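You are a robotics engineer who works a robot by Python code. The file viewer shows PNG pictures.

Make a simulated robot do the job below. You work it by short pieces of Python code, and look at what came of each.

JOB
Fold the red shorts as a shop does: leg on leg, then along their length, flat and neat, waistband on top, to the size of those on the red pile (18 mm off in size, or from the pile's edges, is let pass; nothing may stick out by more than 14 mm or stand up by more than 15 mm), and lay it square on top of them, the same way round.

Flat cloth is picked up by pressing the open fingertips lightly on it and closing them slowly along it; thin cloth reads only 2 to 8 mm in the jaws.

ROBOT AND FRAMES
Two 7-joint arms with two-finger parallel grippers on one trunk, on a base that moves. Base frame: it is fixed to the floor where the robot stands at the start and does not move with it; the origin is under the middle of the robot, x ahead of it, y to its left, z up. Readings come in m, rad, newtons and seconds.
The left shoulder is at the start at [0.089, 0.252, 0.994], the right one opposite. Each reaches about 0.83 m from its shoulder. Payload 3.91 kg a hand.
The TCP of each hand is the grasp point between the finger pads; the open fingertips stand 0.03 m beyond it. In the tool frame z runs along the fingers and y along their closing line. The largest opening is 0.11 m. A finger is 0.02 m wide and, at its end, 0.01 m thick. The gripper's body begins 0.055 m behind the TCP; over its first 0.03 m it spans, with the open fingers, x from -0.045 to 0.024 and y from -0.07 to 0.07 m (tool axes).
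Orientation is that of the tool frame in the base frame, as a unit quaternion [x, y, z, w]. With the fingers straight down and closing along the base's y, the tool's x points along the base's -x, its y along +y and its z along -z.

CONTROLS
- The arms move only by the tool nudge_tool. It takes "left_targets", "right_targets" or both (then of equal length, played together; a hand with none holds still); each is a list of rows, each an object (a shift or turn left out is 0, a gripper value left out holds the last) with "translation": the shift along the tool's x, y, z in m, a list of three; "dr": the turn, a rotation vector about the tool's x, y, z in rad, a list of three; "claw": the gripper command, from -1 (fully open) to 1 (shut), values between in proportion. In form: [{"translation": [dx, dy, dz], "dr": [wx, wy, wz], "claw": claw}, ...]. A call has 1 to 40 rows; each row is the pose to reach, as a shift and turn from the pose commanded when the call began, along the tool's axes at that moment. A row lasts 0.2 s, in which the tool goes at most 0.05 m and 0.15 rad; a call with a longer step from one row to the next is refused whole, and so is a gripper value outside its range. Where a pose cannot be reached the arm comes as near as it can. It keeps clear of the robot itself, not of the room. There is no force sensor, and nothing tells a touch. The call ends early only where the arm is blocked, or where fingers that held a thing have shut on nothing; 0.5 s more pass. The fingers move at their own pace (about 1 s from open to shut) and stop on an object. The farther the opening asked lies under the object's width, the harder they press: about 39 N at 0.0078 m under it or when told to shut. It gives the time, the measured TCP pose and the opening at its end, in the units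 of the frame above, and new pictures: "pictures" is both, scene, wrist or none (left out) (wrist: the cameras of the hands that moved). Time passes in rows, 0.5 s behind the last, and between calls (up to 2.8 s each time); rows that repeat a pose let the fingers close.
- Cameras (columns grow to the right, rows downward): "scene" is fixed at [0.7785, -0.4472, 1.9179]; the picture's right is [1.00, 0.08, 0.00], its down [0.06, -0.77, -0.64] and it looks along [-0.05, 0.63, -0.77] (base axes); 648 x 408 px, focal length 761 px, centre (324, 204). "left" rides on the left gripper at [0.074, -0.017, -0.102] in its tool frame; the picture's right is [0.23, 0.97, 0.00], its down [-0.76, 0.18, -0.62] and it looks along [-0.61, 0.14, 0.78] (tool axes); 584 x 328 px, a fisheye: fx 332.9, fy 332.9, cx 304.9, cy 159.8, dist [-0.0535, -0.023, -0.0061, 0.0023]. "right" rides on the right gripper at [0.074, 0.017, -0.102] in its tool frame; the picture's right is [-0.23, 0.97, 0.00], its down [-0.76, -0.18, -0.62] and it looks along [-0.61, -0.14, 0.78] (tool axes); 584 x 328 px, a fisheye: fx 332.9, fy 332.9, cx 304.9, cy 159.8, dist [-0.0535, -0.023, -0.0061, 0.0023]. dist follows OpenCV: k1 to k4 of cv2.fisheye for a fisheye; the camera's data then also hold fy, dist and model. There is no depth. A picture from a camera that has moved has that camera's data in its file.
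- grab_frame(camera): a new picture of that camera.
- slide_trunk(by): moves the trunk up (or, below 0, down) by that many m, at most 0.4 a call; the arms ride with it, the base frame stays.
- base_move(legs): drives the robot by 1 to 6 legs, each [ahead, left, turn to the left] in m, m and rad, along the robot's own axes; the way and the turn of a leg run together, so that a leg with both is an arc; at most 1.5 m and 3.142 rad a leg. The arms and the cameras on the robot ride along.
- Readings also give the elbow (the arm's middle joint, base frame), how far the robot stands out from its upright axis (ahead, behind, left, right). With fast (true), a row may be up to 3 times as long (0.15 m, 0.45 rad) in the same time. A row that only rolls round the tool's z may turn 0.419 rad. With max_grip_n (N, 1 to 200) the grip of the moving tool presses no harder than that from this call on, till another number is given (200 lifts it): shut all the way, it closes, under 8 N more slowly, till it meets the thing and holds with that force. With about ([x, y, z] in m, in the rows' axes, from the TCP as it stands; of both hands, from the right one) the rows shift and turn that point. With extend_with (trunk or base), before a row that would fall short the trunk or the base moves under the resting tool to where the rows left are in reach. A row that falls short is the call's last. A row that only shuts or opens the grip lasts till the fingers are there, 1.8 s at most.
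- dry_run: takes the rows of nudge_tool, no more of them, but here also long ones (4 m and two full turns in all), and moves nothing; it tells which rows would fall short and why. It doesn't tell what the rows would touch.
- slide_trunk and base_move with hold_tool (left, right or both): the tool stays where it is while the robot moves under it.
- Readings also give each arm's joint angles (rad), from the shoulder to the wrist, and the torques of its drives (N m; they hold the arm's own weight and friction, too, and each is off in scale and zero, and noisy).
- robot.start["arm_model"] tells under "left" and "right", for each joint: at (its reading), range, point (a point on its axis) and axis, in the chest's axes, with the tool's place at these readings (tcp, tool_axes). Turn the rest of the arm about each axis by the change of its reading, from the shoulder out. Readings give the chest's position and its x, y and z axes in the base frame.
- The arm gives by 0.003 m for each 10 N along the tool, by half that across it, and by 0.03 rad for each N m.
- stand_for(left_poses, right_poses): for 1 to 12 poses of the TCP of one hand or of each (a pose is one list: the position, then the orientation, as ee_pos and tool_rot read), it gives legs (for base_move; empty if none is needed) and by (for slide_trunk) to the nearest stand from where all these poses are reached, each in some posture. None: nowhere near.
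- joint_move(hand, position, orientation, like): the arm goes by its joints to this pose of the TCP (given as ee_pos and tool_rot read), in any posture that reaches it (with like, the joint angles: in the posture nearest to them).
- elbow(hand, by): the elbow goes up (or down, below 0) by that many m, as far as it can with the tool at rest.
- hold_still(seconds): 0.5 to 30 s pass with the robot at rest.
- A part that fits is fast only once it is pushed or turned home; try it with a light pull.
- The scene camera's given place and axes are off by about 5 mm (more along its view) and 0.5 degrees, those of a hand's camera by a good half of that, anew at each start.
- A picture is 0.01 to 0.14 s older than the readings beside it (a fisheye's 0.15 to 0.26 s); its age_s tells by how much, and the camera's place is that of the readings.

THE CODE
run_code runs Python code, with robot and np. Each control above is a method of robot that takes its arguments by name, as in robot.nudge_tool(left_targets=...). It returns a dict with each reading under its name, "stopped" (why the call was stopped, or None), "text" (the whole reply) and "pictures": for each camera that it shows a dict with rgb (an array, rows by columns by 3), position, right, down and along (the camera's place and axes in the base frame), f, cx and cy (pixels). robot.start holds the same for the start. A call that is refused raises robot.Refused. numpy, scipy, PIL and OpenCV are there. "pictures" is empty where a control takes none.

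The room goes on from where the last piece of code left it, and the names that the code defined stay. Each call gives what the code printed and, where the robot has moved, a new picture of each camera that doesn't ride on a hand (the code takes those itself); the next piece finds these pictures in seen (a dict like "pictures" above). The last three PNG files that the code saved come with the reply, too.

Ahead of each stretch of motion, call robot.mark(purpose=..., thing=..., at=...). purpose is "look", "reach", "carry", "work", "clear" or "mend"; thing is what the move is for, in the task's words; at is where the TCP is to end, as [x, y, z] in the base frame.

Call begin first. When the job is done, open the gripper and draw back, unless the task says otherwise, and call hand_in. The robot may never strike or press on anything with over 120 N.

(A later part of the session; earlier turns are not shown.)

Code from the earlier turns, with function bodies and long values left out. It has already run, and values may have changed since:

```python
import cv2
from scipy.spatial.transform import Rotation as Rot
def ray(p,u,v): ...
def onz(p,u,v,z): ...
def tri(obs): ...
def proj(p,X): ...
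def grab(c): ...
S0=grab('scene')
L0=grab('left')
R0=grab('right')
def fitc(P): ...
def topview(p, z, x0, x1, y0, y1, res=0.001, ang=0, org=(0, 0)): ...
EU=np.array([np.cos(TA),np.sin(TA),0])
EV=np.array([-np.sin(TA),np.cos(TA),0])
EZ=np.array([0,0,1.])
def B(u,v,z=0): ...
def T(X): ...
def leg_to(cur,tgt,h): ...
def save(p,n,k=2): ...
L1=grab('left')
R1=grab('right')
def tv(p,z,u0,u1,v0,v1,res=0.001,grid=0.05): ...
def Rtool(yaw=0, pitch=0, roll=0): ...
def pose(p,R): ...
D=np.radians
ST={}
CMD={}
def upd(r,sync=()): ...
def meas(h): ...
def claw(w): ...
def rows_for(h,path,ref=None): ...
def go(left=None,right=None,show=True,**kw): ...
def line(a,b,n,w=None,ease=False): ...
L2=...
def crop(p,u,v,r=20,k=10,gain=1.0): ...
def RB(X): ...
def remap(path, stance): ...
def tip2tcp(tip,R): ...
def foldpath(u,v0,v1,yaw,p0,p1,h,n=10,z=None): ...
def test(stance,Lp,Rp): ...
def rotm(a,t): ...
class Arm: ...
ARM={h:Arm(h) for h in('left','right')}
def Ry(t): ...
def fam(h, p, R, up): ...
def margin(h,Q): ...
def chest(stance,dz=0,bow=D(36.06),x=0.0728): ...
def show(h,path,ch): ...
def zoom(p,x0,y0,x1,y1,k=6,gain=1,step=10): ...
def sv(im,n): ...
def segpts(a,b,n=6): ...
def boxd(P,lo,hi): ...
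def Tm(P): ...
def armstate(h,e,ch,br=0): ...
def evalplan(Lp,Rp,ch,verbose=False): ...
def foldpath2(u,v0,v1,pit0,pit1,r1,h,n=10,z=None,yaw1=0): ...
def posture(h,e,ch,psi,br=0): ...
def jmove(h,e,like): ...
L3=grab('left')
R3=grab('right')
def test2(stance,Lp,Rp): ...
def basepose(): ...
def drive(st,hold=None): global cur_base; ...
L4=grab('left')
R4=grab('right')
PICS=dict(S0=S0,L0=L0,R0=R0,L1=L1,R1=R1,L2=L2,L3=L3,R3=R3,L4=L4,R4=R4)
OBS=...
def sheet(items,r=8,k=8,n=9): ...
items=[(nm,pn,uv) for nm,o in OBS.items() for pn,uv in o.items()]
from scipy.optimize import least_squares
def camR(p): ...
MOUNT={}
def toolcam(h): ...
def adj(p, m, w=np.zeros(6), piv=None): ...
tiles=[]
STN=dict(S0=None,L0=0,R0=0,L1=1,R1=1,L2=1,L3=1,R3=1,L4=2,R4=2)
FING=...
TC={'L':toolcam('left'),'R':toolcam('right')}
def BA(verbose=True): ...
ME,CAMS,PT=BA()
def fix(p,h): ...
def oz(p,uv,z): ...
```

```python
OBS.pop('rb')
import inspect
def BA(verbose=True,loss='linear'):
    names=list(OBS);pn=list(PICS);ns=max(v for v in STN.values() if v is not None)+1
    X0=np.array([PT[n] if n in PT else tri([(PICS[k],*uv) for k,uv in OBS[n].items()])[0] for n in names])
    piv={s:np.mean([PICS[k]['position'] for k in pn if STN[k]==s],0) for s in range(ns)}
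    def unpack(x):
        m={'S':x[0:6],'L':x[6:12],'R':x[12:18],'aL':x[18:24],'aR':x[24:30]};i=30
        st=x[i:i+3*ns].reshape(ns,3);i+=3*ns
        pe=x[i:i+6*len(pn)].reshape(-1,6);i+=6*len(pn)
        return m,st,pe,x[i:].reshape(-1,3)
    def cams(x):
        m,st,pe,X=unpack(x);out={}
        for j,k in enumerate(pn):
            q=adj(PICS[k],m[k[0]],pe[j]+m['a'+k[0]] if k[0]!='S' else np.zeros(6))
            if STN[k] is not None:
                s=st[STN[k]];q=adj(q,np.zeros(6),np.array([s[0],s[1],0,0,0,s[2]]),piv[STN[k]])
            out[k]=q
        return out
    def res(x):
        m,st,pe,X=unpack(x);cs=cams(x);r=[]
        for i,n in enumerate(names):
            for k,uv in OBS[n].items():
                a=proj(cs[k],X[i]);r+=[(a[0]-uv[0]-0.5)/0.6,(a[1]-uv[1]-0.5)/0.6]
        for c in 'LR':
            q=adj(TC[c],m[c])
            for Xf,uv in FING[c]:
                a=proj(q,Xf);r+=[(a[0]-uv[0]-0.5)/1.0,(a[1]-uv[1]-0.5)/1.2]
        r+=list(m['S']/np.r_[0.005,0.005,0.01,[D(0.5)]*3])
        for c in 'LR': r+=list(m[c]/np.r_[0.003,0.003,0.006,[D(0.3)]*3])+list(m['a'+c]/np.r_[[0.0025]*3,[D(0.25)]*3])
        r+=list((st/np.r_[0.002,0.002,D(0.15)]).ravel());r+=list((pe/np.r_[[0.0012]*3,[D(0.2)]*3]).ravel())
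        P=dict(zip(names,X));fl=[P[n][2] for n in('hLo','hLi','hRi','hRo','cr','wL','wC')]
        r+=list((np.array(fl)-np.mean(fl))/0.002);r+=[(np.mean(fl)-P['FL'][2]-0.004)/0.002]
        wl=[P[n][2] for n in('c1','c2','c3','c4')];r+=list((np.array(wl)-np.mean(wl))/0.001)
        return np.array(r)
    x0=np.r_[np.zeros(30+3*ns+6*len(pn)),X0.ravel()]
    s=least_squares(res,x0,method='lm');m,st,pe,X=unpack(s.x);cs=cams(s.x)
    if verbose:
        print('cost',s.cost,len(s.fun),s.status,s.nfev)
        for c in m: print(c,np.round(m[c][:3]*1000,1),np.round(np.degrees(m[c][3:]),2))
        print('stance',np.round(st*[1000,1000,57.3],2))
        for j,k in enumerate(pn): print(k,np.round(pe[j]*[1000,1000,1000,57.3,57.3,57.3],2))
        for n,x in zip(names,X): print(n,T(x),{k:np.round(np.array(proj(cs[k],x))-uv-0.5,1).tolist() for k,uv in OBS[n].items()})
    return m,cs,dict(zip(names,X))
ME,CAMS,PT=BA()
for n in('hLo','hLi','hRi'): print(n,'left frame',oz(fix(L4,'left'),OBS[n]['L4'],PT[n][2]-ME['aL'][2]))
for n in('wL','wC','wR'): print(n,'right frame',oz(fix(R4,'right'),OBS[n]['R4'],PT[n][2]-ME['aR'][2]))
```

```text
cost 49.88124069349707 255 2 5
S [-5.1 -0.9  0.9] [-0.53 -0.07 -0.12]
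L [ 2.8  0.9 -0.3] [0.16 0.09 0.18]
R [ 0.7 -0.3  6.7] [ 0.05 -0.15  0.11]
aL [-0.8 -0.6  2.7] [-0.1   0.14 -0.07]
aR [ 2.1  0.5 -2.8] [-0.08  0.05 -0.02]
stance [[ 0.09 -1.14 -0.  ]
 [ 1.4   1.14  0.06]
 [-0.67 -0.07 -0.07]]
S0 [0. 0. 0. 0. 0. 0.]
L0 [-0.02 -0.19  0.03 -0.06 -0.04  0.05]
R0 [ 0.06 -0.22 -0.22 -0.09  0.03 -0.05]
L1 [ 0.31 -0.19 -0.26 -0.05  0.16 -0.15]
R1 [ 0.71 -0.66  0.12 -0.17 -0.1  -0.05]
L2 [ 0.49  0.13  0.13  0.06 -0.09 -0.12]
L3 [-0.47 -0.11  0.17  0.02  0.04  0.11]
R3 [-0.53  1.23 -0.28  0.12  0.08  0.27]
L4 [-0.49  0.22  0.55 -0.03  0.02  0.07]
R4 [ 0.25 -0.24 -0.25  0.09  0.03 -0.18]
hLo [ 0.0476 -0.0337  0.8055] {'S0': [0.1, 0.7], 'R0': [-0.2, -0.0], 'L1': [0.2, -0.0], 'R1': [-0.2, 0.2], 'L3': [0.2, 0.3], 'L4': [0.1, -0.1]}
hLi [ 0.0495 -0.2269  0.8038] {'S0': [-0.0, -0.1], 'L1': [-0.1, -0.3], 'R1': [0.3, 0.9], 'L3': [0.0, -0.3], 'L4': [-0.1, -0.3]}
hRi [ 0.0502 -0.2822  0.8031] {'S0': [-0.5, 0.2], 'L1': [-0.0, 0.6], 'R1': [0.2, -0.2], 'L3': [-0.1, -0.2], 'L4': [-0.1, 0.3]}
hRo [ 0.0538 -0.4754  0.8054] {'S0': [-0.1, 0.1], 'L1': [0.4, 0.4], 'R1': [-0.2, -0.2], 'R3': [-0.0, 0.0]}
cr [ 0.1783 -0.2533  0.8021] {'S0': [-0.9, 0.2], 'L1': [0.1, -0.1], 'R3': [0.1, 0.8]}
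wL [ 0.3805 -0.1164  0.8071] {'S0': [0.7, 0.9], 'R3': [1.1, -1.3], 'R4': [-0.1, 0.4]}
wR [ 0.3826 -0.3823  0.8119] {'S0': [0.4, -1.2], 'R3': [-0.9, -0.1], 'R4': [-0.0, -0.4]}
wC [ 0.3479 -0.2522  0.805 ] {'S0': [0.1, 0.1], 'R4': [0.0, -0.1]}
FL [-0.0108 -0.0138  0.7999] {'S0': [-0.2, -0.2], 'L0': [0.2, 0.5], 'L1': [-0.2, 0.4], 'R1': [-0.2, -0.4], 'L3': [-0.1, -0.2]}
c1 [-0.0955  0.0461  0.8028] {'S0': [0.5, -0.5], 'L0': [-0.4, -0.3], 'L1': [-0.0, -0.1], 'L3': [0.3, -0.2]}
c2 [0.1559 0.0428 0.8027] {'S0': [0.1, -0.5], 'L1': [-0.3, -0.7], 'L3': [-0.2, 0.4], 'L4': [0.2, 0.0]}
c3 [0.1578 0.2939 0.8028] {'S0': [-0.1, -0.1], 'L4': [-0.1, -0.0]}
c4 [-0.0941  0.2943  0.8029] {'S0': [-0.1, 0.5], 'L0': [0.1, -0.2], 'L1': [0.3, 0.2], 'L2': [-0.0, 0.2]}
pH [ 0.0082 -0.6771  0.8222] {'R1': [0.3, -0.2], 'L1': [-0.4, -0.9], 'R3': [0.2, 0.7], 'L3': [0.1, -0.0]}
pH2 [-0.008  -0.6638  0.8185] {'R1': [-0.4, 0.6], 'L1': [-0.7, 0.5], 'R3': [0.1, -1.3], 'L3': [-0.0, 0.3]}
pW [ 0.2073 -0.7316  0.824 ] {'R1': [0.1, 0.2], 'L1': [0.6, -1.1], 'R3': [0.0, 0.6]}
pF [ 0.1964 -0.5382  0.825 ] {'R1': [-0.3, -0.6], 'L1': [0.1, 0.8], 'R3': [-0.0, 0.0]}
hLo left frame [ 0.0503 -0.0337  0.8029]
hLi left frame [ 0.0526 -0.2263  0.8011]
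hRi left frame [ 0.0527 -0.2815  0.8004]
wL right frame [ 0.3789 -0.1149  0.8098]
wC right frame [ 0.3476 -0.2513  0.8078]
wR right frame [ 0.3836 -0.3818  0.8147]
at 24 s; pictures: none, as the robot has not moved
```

```python
W0=0.04
ZL,ZR=0.7975,0.803      # table height as each arm reckons it
RL=Rtool(0,0);PR=D(16);RR=Rtool(0,PR)
def tipL(u,v,z,R=None): R=RL if R is None else R; return (tip2tcp(B(u,v,z),R),R)
def low2tcp(u,v,z,R):
    # pose whose lowest fingertip edge (x=+-0.01) lies at u,v,z
    s=-np.sign(R[2,0]) if abs(R[2,0])>0.02 else 0
    return (B(u,v,z)-0.03*R[:,2]-0.01*s*R[:,0],R)
gL=low2tcp(0.071,-0.0615,ZL+0.022,RL);gR=low2tcp(0.361,-0.1415,ZR+0.025,RR)
pl=line(CMD['left'],gL,6,W0,True);pr=line(CMD['right'],gR,6,W0,True)
t=robot.dry_run(left_targets=rows_for('left',pl+[low2tcp(0.071,-0.08,ZL,RL)]),right_targets=rows_for('right',pr+[low2tcp(0.361,-0.1415,ZR-0.003,RR)]))['text'];print(t)
if t.startswith('every'):
    robot.mark(purpose='reach',thing='red shorts, hem and waistband corners',at=gL[0].tolist())
    go(pl,pr)
    L5=grab('left');R5=grab('right');save(L5,'left');save(R5,'right');print(ST)
```

```text
every row is in reach
left cmd [ 0.071  -0.0615  0.8495] err mm [-0.3 -0.4 -0.3] rot err [0.002 0.    0.001] w 0.04 tq [13.24, -1.13, 8.12, -1.02, -0.09, 0.08, 0.07]
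right cmd [ 0.3623 -0.1415  0.8596] err mm [ 0.1 -0.3  0.6] rot err [-0.003  0.003  0.004] w 0.0402 tq [21.23, 3.13, 3.37, 1.9, -0.43, 0.32, 0.02]
{'clock': 25.6, 'left_ee_pos': [0.8295, 0.4769, 0.8492], 'left_tool_rot': [-0.15, 0.989, 0.001, 0.0], 'left_grip_width': 0.04, 'left_joint angles': [2.459, 0.929, -1.714, 2.258, 1.73, -1.525, 1.035], 'left_joint torques': [13.24, -1.13, 8.12, -1.02, -0.09, 0.08, 0.07], 'left_elbow': [0.5811, 0.66, 1.049], 'right_ee_pos': [1.1318, 0.4869, 0.8602], 'right_tool_rot': [-0.15, 0.979, 0.02, 0.136], 'right_grip_width': 0.0402, 'right_joint angles': [2.34, -0.208, -1.709, 0.7, 1.531, -1.466, 1.19], 'right_joint torques': [21.23, 3.13, 3.37, 1.9, -0.43, 0.32, 0.02], 'right_elbow': [1.026, 0.1681, 1.0371], "left joints allow a turn about the tool's z of": [4.014, -1.92], 'trunk travel left (down, up)': [-0.255, 0.259], 'robot x, y, heading': [0.6037, 0.0773, 0.584], 'stands out': [0.7, 0.32, 0.57, 0.32], 'chest position': [0.6627, 0.1134, 1.0074], 'chest axes': [[0.6754, 0.446, -0.5873], [-0.551, 0.8345, 0.0001], [0.4901, 0.3235, 0.8094]], "right joints allow a turn about the tool's z of": [0.0, 0.0]}
at 26 s; pictures: scene, left.png, right.png
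```

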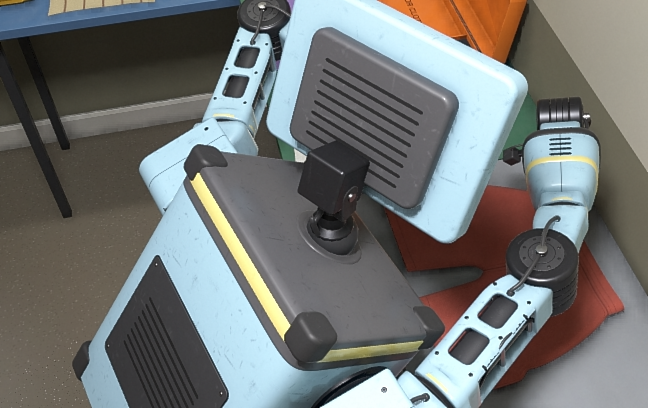

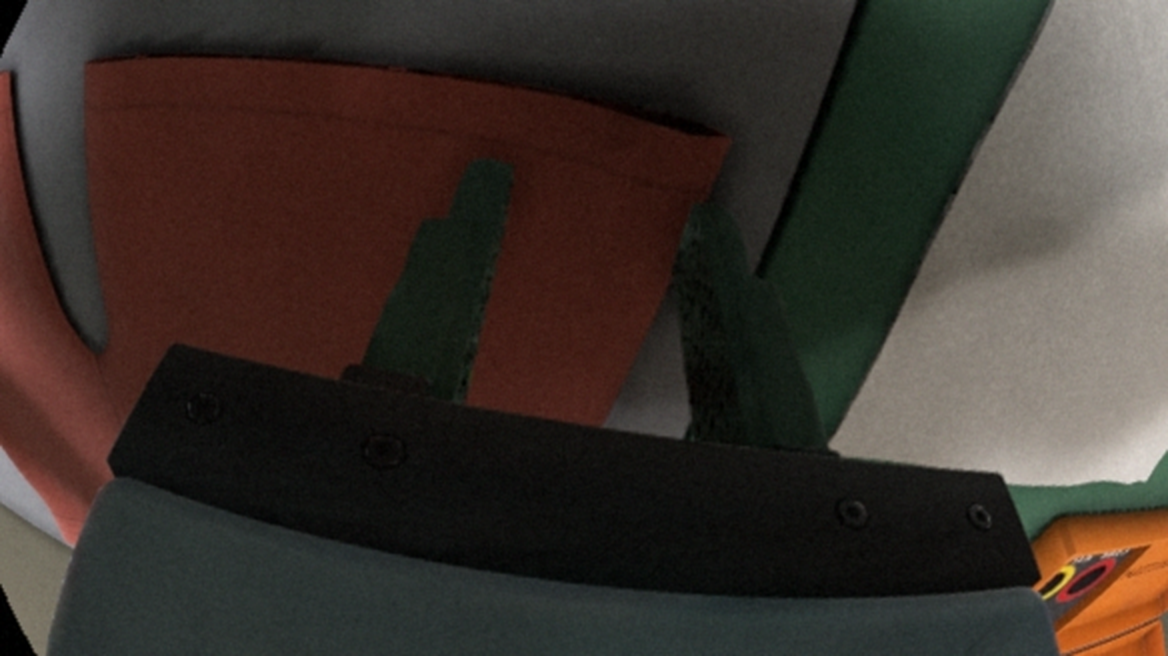

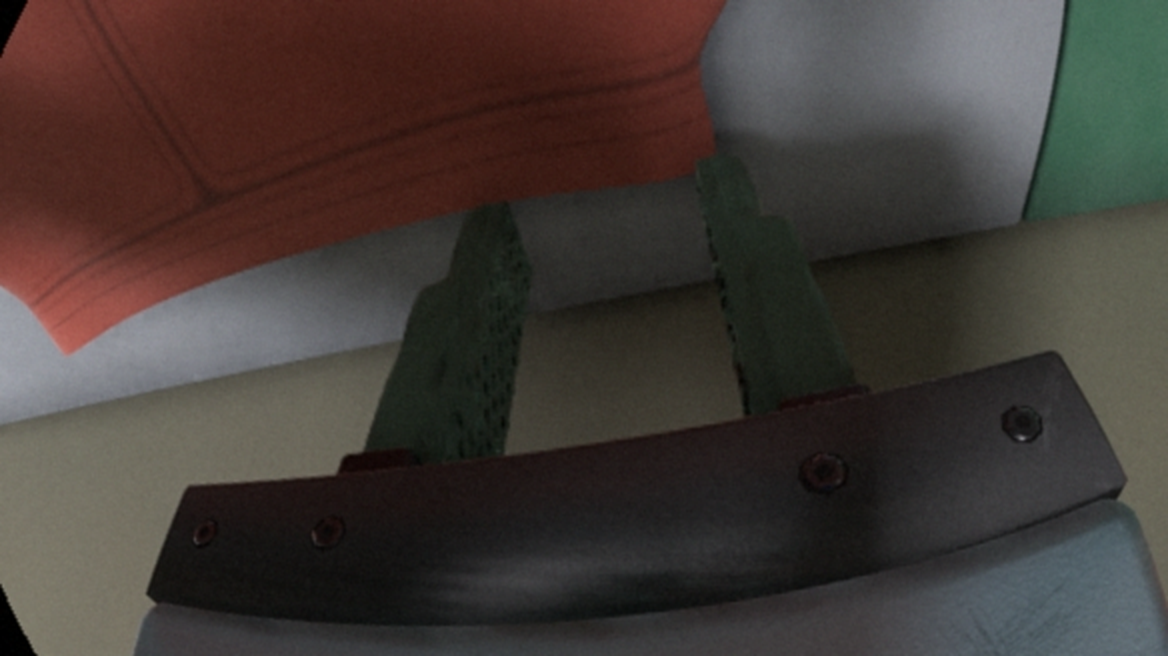

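```python
PICS.update(L5=L5,R5=R5);STN.update(L5=2,R5=2)
OBS['hLo']['L5']=(365,68.3);OBS['hLi']['L5']=(42,31.5);OBS['hRi']['L5']=(4,35);OBS['cr']['L5']=(51,177)
OBS['wC']['R5']=(104,100);OBS['wR']['R5']=(34,176)
OBS['wLs']=dict(R5=(349.5,30),R4=(382.5,62.5),R3=(575,119.5))
sv(sheet([(n,k,uv) for n,o in OBS.items() for k,uv in o.items() if k in('L5','R5') or n=='wLs'],10,10,5),'a')
ME,CAMS,PT=BA()
for k,h in(('L5','left'),('R5','right')):
    off=CAMS[k]['position']-fix(PICS[k],h)['position'];print(k,'true-told',np.array([off@EU,off@EV,off[2]]))
def overlay(p,h,poses,w):
    im=cv2.resize(p['rgb'],None,fx=2,fy=2,interpolation=cv2.INTER_CUBIC);im=np.clip(im*1.8,0,255).astype(np.uint8);q=fix(p,h)
    for t,R in poses:
        for sy in(-1,1):
            pts=[proj(q,t+R@np.array([x,sy*(w/2+y),0.03])) for x,y in((-.01,0),(.01,0),(.01,.01),(-.01,.01))]
            cv2.polylines(im,[np.int32(np.array(pts)*2)],True,(0,255,255),1)
    return im
sv(overlay(L5,'left',[low2tcp(0.071,-0.0615,ZL+0.004,RL)],W0),'b');sv(overlay(R5,'right',[low2tcp(0.361,-0.1415,ZR+0.004,RR)],W0),'c')
```

```text
cost 72.76414481142403 285 2 5
S [-6.4 -2.6 -0.7] [-0.57 -0.03 -0.21]
L [ 2.8  0.9 -0.3] [0.16 0.11 0.16]
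R [ 0.4 -0.5  6.6] [ 0.01 -0.07  0.13]
aL [-0.8 -0.3  2.9] [-0.09  0.12 -0.02]
aR [ 2.4 -0.1 -3.3] [-0.01  0.06  0.02]
stance [[ 0.02 -1.38 -0.01]
 [ 1.38  1.09  0.11]
 [-0.36  0.07 -0.11]]
S0 [0. 0. 0. 0. 0. 0.]
L0 [-0.02 -0.25  0.01 -0.08 -0.04  0.04]
R0 [ 0.03 -0.24 -0.27 -0.11  0.04 -0.05]
L1 [ 0.58 -0.26 -0.44 -0.04  0.19 -0.18]
R1 [ 0.66 -0.55  0.25 -0.18 -0.11 -0.03]
L2 [ 0.57  0.13  0.11  0.05 -0.1  -0.14]
L3 [-0.2  -0.28  0.05  0.04  0.04  0.08]
R3 [-1.11  1.34  0.19  0.09  0.08  0.43]
L4 [-0.83  0.04  0.82 -0.03  0.05  0.05]
R4 [ 1.26 -0.19 -0.84  0.07 -0.03 -0.04]
L5 [-0.28  0.56  0.11 -0.01 -0.06  0.14]
R5 [-0.28 -0.38 -0.09  0.13  0.05 -0.29]
hLo [ 0.0476 -0.0333  0.8059] {'S0': [0.1, 0.7], 'R0': [-0.2, -0.0], 'L1': [0.1, 0.1], 'R1': [-0.3, 0.3], 'L3': [0.1, 0.3], 'L4': [0.1, 0.0], 'L5': [0.1, -0.1]}
hLi [ 0.0496 -0.2264  0.8045] {'S0': [-0.0, -0.1], 'L1': [-0.3, -0.2], 'R1': [0.4, 1.0], 'L3': [-0.0, -0.1], 'L4': [-0.2, -0.1], 'L5': [0.2, -0.3]}
hRi [ 0.0499 -0.2817  0.8037] {'S0': [-0.8, 0.1], 'L1': [-0.2, 0.4], 'R1': [0.3, -0.5], 'L3': [-0.2, -0.4], 'L4': [-0.1, 0.0], 'L5': [0.2, 0.7]}
hRo [ 0.0542 -0.4748  0.8054] {'S0': [-0.2, 0.1], 'L1': [0.2, 0.3], 'R1': [-0.3, -0.3], 'R3': [0.1, 0.2]}
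cr [ 0.1797 -0.2513  0.8003] {'S0': [-0.9, 0.2], 'L1': [0.9, -0.3], 'R3': [0.1, 1.1], 'L5': [-0.4, 0.0]}
wL [ 0.3805 -0.1162  0.808 ] {'S0': [0.5, 1.2], 'R3': [0.4, -0.3], 'R4': [0.4, -0.0]}
wR [ 0.3841 -0.3808  0.8118] {'S0': [0.4, -1.4], 'R3': [-1.2, 0.4], 'R4': [0.3, -0.7], 'R5': [-0.1, -0.0]}
wC [ 0.3495 -0.2517  0.8063] {'S0': [0.7, -0.1], 'R4': [0.2, 0.6], 'R5': [-0.2, -0.6]}
FL [-0.011  -0.0133  0.8003] {'S0': [-0.2, -0.2], 'L0': [0.2, 0.5], 'L1': [-0.3, 0.4], 'R1': [-0.3, -0.4], 'L3': [-0.0, -0.3]}
c1 [-0.0958  0.0464  0.8032] {'S0': [0.6, -0.5], 'L0': [-0.4, -0.3], 'L1': [-0.0, -0.1], 'L3': [0.3, -0.2]}
c2 [0.1558 0.0434 0.8031] {'S0': [0.0, -0.4], 'L1': [-0.5, -0.6], 'L3': [-0.3, 0.4], 'L4': [0.4, 0.0]}
c3 [0.1576 0.2947 0.8032] {'S0': [-0.1, -0.1], 'L4': [-0.1, -0.0]}
c4 [-0.0948  0.2946  0.8033] {'S0': [-0.1, 0.5], 'L0': [0.1, -0.2], 'L1': [0.3, 0.2], 'L2': [-0.1, 0.3]}
pH [ 0.0092 -0.6763  0.8222] {'R1': [0.3, -0.2], 'L1': [-0.4, -0.9], 'R3': [0.1, 0.6], 'L3': [0.2, -0.0]}
pH2 [-0.0071 -0.663   0.8186] {'R1': [-0.5, 0.7], 'L1': [-0.7, 0.5], 'R3': [0.1, -1.3], 'L3': [0.0, 0.4]}
pW [ 0.2088 -0.7306  0.8235] {'R1': [0.1, 0.3], 'L1': [0.7, -1.0], 'R3': [-0.1, 0.6]}
pF [ 0.1974 -0.5374  0.8246] {'R1': [-0.3, -0.6], 'L1': [0.2, 0.8], 'R3': [-0.0, 0.1]}
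wLs [ 0.3541 -0.1166  0.8024] {'R5': [0.1, 0.5], 'R4': [-0.9, 0.1], 'R3': [1.4, -2.0]}
L5 true-told [-0.0012  0.001   0.003 ]
R5 true-told [ 0.0016 -0.0012 -0.0034]
at 26 s; pictures: a.png, b.png, c.png
```

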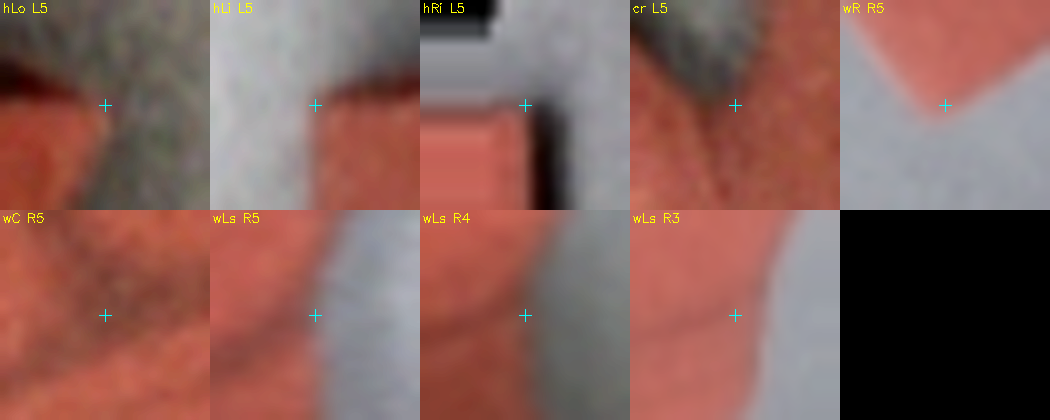

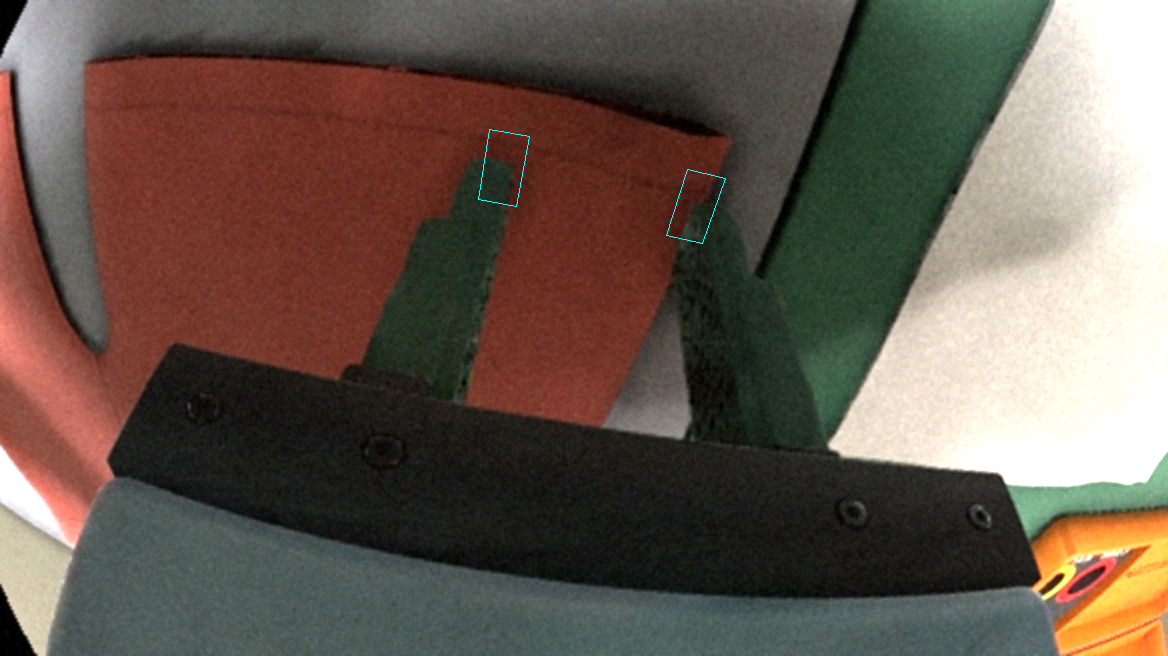

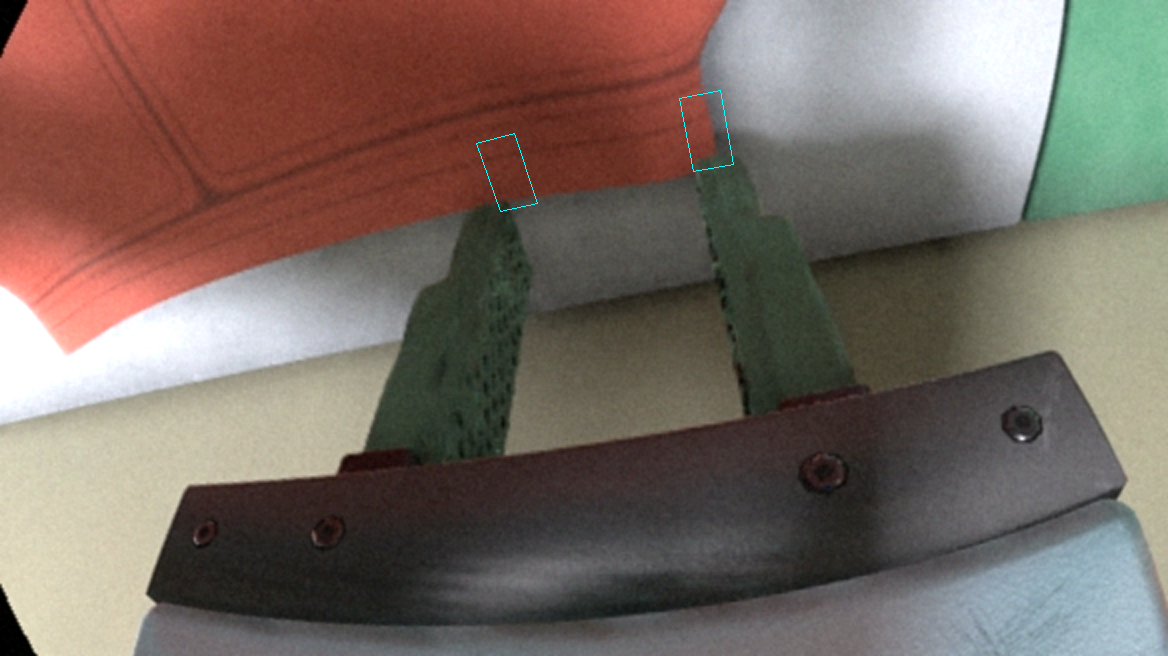

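```python
def force(h,tq0):
    c,C=np.array(ST['chest position']),np.array(ST['chest axes']).T
    p,R,J,P=ARM[h].jac(np.array(ST[h+'_joint angles']));Jz=(C@J[:3])[2]
    d=np.array(ST[h+'_joint torques'])-np.array(tq0);return round(float(-(Jz@d)/(Jz@Jz)),1)
TQ={h:list(ST[h+'_joint torques']) for h in('left','right')}
gL=low2tcp(0.071,-0.0615,ZL,RL);gR=low2tcp(0.359,-0.1425,ZR,RR)
def down(a,b,fr=(0.45,0.75,0.9,1.0)): return [(a[0]+(b[0]-a[0])*s,b[1]) for s in fr]
robot.mark(purpose='reach',thing='red shorts, hem and waistband corners',at=gL[0].tolist())
go(down(CMD['left'],gL),down(CMD['right'],gR))
print([force(h,TQ[h]) for h in TQ])
L6=grab('left');R6=grab('right');sv(np.hstack([zoom(L6,200,10,420,190,3,2),zoom(R6,200,10,420,190,3,2)]),'a')
```

```text
left cmd [ 0.071  -0.0615  0.8275] err mm [ 0.2 -0.5  3.5] rot err [ 0.001 -0.004  0.003] w 0.04 tq [9.34, -1.9, 5.13, -0.46, 0.01, 0.32, 0.04]
right cmd [ 0.3603 -0.1425  0.8346] err mm [ 0.2 -0.1  3.9] rot err [-0.    -0.001  0.004] w 0.0402 tq [15.77, 2.46, 2.82, 2.05, 0.17, 0.02, -0.05]
[11.4, 8.8]
at 27 s; pictures: scene, a.png
```

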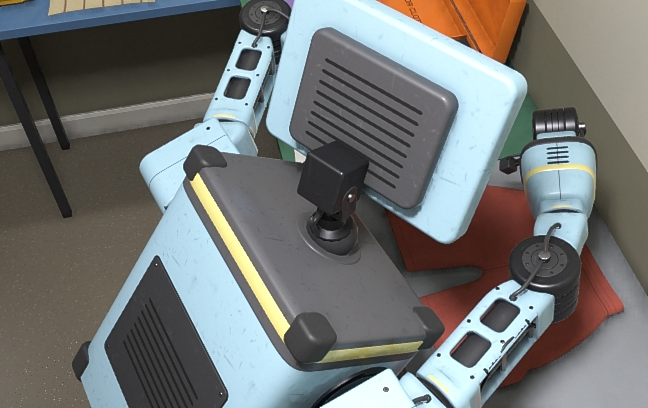

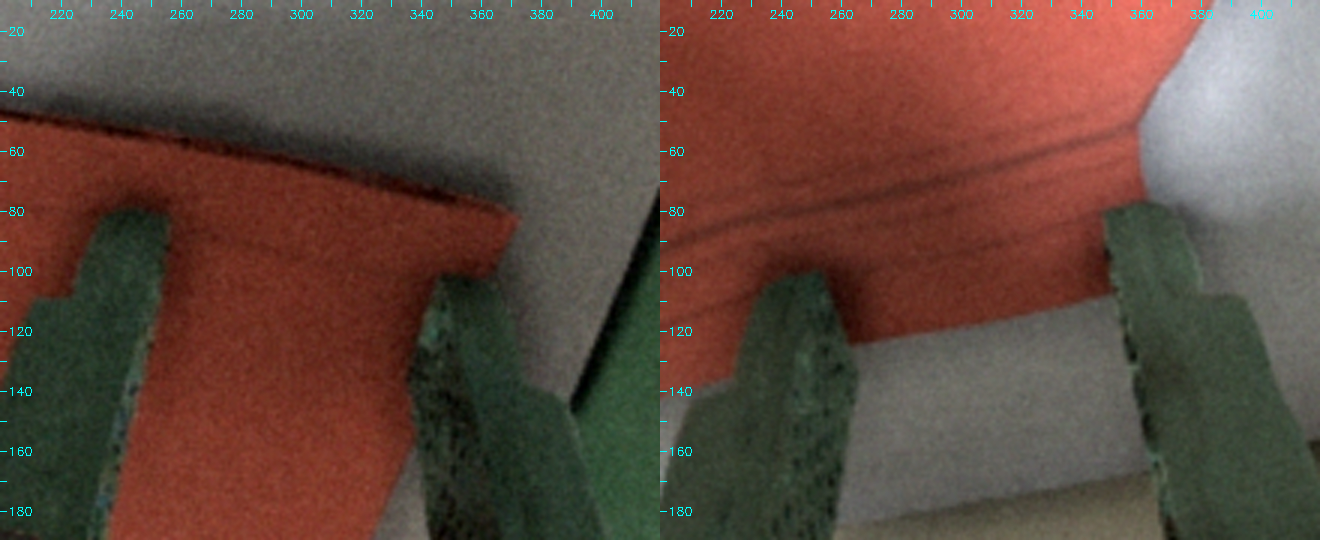

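```python
ws=[0.034,0.028,0.022,0.016,0.010,0.0,0.0,0.0]
def closing(g,dirv,dz,ws,w0,wend=0.006):
    return [(g[0]+dirv*(w0-max(w,wend))/2+EZ*dz,g[1],w) for w in ws]
pl=closing(gL,-EV,0.0015,ws,W0);pr=closing(gR,-EV,0.0017,ws,W0)
robot.mark(purpose='work',thing='red shorts, pinch the left side seam',at=pl[-1][0].tolist())
go(pl,pr)
print([force(h,TQ[h]) for h in TQ])
L7=grab('left');R7=grab('right');sv(zoom(L7,120,0,460,220,4,2,20),'a');sv(zoom(R7,120,0,460,220,4,2,20),'b')
```

```text
left cmd [ 0.071  -0.0785  0.829 ] err mm [-0.1  0.2  2.6] rot err [0.004 0.001 0.003] w 0.0027 tq [11.8, -2.08, 6.38, 0.24, 0.33, 0.18, 0.03]
right cmd [ 0.3603 -0.1595  0.8363] err mm [-1.2  1.3  2.5] rot err [ 0.004 -0.     0.   ] w 0.0051 tq [17.75, 2.54, 3.16, 1.23, -0.22, -0.26, -0.12]
[5.5, 5.2]
at 28 s; pictures: scene, a.png, b.png
```

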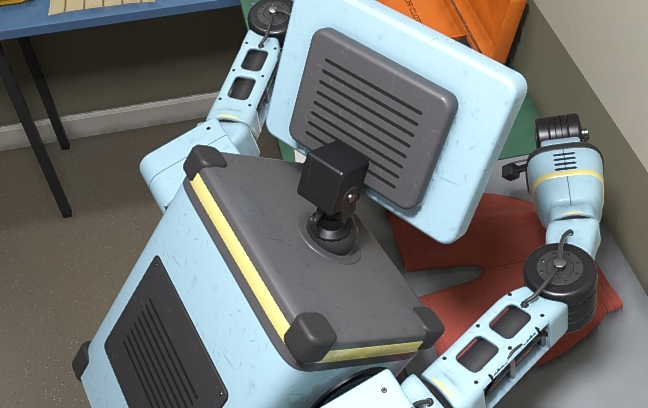

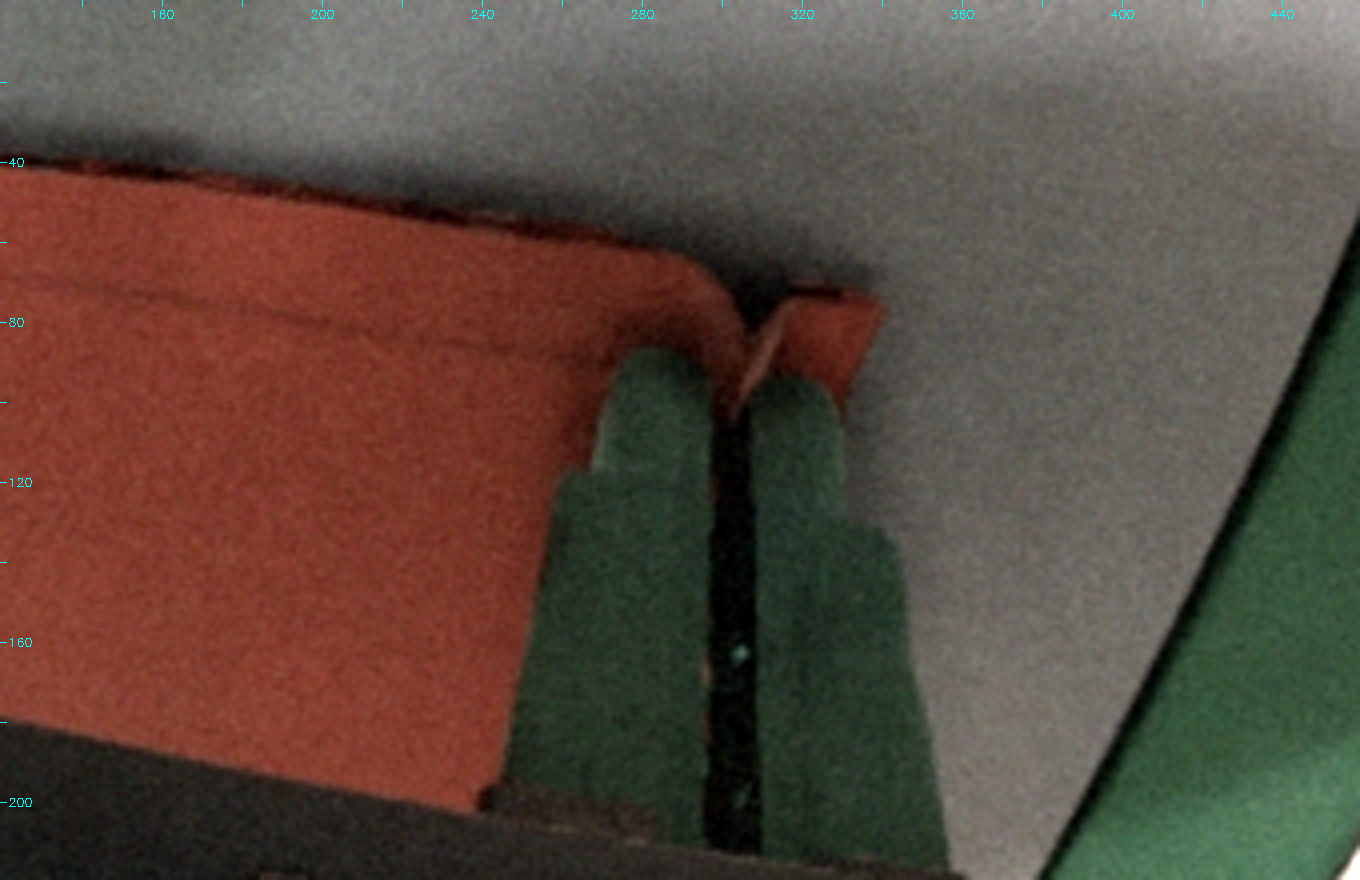

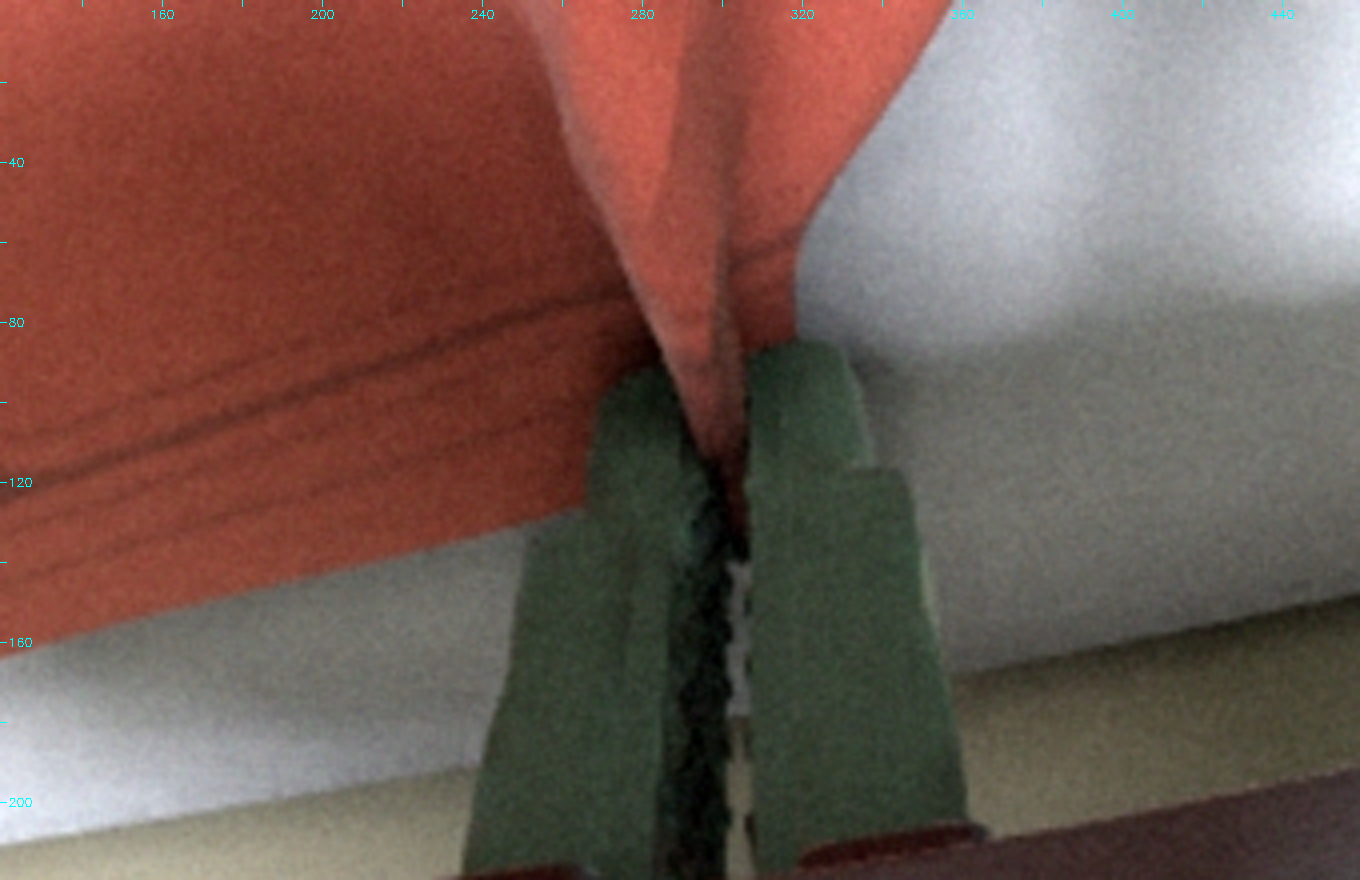

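```python
def tipof(e): return T(e[0]+0.03*e[1][:,2])
tl,tr_=tipof(meas('left')),tipof(meas('right'));print(tl,tr_)
def arc(t0,v1,z1,h,pit0,pit1,r1,ss,u1=None):
    out=[];u1=t0[0] if u1 is None else u1
    for s in ss:
        a=np.pi*s;v=(t0[1]+v1)/2+(t0[1]-v1)/2*np.cos(a);z=t0[2]+(z1-t0[2])*s+h*np.sin(a)
        k=np.clip((s-0.15)/0.75,0,1);R=Rtool(0,pit0+(pit1-pit0)*k,r1*k);out.append((tip2tcp(B(t0[0]+(u1-t0[0])*s,v,z),R),R))
    return out
def half2(lr,rr,ss): return arc(tl,-0.43,0.818,0.145,0,D(5),D(lr),ss),arc(tr_,-0.338,0.826,0.072,PR,D(16),D(rr),ss)
def st2(z): return (tip2tcp(B(0.185,-0.285,z),Rtool(D(-90),D(8))),Rtool(D(-90),D(8))),(tip2tcp(B(0.185,-0.425,z),Rtool(D(90),D(8))),Rtool(D(90),D(8)))
def st3(v,z,roll):
    Ra=Rot.from_rotvec(-roll*EU).as_matrix()
    Rl=Ra@Rtool(D(-180),D(8));Rr=Ra@Rtool(0,D(8))
    return (tip2tcp(B(0.168,v,z),Rl),Rl),(tip2tcp(B(0.028,v,z),Rr),Rr)
def search(Lp,Rp,us,vs,hs,n=6):
    res=[(round(evalplan(Lp,Rp,chest((u,v,D(h)))),3),u,v,h) for u in us for v in vs for h in hs]
    res.sort(reverse=True);return [(float(a),b,c_,d_) for a,b,c_,d_ in res[:n]]
for lr,rr in((15,35),(25,40),(35,45)):
    Lp,Rp=half2(lr,rr,[0.5,0.75,1.0])
    for z in(0.81,1.02): a,b=st2(z);Lp.append(a);Rp.append(b)
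    print(lr,rr,search(Lp,Rp,(-0.24,-0.27,-0.3,-0.33,-0.36),(-0.38,-0.41,-0.44,-0.47,-0.5,-0.53),(-5,0,5,10,15,20,25)))
for r0,r1 in((10,30),(20,45)):
    P=[st3(-0.70,1.03,D(r0)),st3(-0.62,0.92,D((r0+r1)/2)),st3(-0.54,0.845,D(r1))]
    print('st3',r0,r1,search([p[0] for p in P],[p[1] for p in P],(-0.24,-0.28,-0.32,-0.36,-0.4),(-0.36,-0.4,-0.44,-0.48,-0.52,-0.56),(-50,-40,-30,-20,-10,0,10)))
```

```text
[ 0.0709 -0.0782  0.8016] [ 0.3674 -0.158   0.81  ]
15 35 [(0.058, -0.3, -0.38, 5), (0.054, -0.3, -0.41, 5), (0.051, -0.33, -0.41, 10), (0.047, -0.33, -0.44, 15), (0.044, -0.3, -0.41, 10), (0.042, -0.3, -0.38, 0)]
25 40 [(0.048, -0.3, -0.41, 5), (0.047, -0.3, -0.38, 0), (0.039, -0.3, -0.44, 10), (0.038, -0.3, -0.47, 10), (0.038, -0.33, -0.47, 15), (0.037, -0.27, -0.38, -5)]
35 45 [(0.04, -0.3, -0.44, 5), (0.037, -0.27, -0.38, -5), (0.032, -0.27, -0.41, 0), (0.03, -0.27, -0.44, 0), (0.029, -0.3, -0.41, 0), (0.027, -0.3, -0.47, 10)]
st3 10 30 [(0.042, -0.36, -0.4, -30), (0.036, -0.32, -0.44, -20), (0.034, -0.36, -0.48, -20), (0.033, -0.32, -0.36, -30), (0.032, -0.32, -0.48, -10), (0.031, -0.32, -0.4, -30)]
st3 20 45 [(0.029, -0.36, -0.36, -30), (0.024, -0.32, -0.36, -30), (0.018, -0.36, -0.4, -20), (0.017, -0.36, -0.48, -10), (0.015, -0.32, -0.44, -20), (0.013, -0.36, -0.44, -20)]
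at 28 s; pictures: none, as the robot has not moved
```

```python
ss=np.r_[0.015,0.045,np.linspace(0.085,0.475,10),0.5]
Lp,Rp=half2(25,40,ss)
t=robot.dry_run(left_targets=rows_for('left',Lp),right_targets=rows_for('right',Rp))['text'];print(t)
if t.startswith('every'):
    robot.mark(purpose='work',thing='red shorts, fold leg on leg',at=Lp[-1][0].tolist())
    go(Lp,Rp)
    L8=grab('left');R8=grab('right');sv(zoom(L8,0,0,584,328,2,1.5,50),'a');sv(zoom(R8,0,0,584,328,2,1.5,50),'b');print(ST['left_joint angles'],ST['right_joint angles'],T(ST['right_elbow']))
```

```text
every row is in reach
left cmd [ 0.0697 -0.2602  0.9842] err mm [ 0.2 -0.4 -0.4] rot err [-0.005  0.001  0.001] w 0.0027 tq [13.07, 2.17, 7.48, -3.3, -0.12, -0.09, 0.02]
right cmd [ 0.3592 -0.2572  0.9173] err mm [ 0.1 -0.1 -0. ] rot err [ 0.003 -0.     0.001] w 0.0051 tq [19.3, 1.86, 7.3, 1.82, -0.56, 0.61, -0.02]
[2.761, 0.215, -1.529, 1.974, 2.08, -1.698, 1.463] [2.41, 0.407, -1.599, 1.491, 1.539, -1.274, 1.44] [ 0.2175 -0.6109  1.0621]
at 32 s; pictures: scene, a.png, b.png
```

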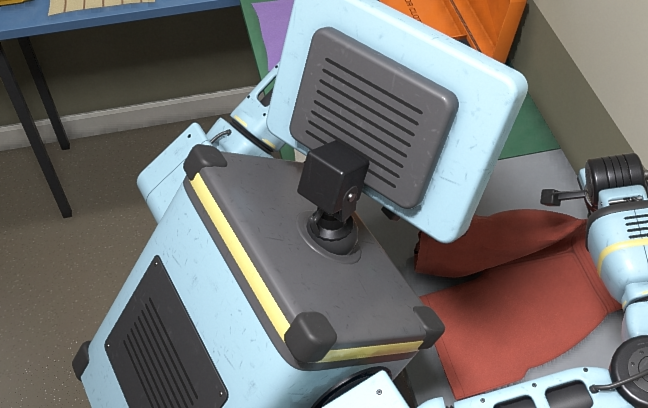

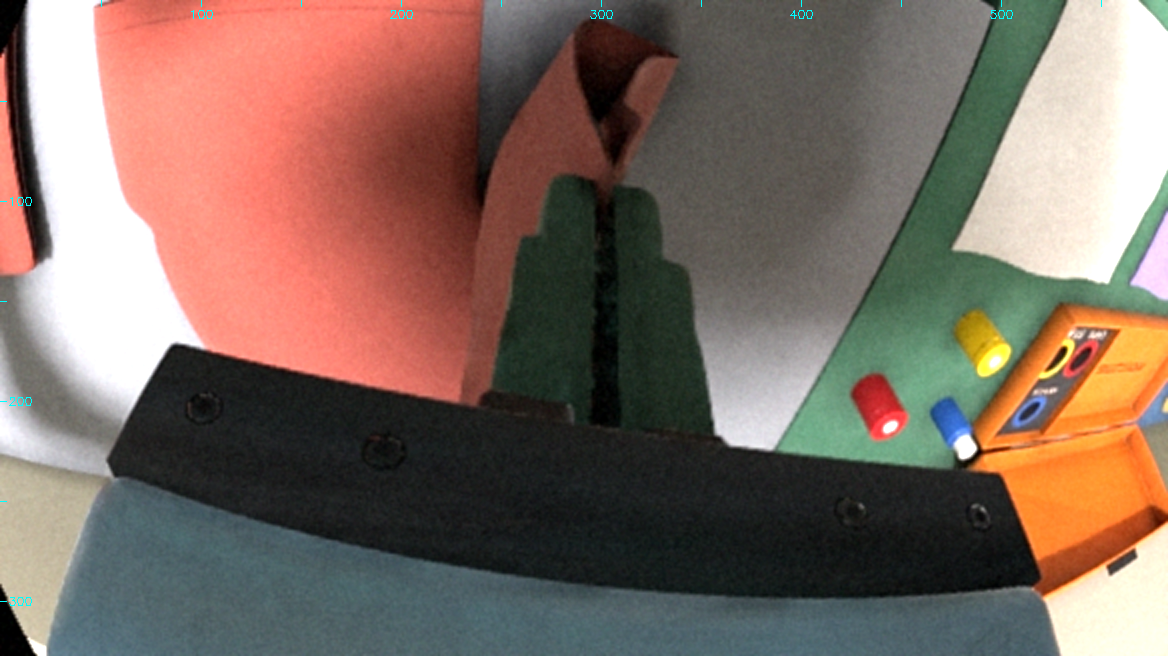

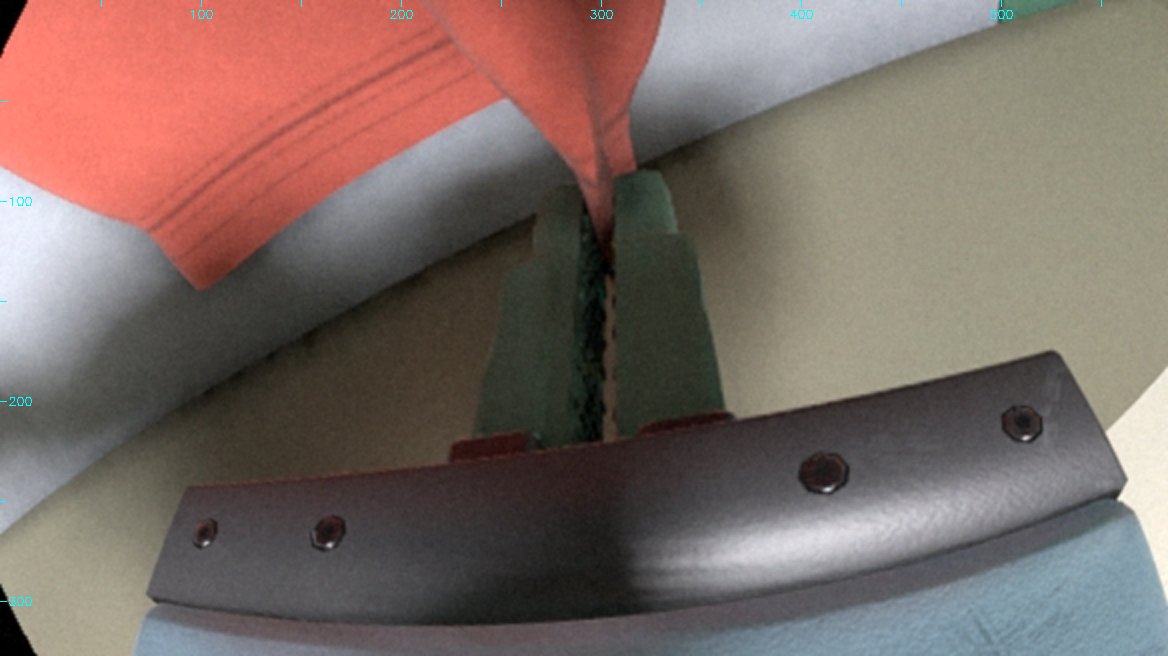

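```python
S8=grab('scene')
sv(zoom(L8,230,0,370,130,8,2.2),'a');sv(zoom(S8,380,170,648,408,4,1.4,20),'b')
def cam(p,h): 
    c=h[0].upper();return adj(p,ME[c],ME['a'+c])
def tvc(p,z,u0,u1,v0,v1,res=0.0005,grid=0.05,gain=1.0,marks=True):
    q=dict(p);q['cx']=p['cx']-0.5;q['cy']=p['cy']-0.5
    q['rgb']=np.clip(p['rgb']*float(gain),0,255).astype(np.uint8)
    im=tv(q,z,u0,u1,v0,v1,res,grid)
    if marks:
        for n,X in PT.items():
            t=T(X);cv2.circle(im,(int((v1-t[1])/res),int((u1-t[0])/res)),4,(0,255,0),1)
    return im
Sc=lambda p: adj(p,ME['S'])
sv(np.hstack([tvc(Sc(S8),0.805,0,0.44,-0.52,-0.17,0.0006),tvc(cam(L8,'left'),0.805,0,0.44,-0.52,-0.17,0.0006)]),'c')
```

```text
at 32 s; pictures: a.png, b.png, c.png
```

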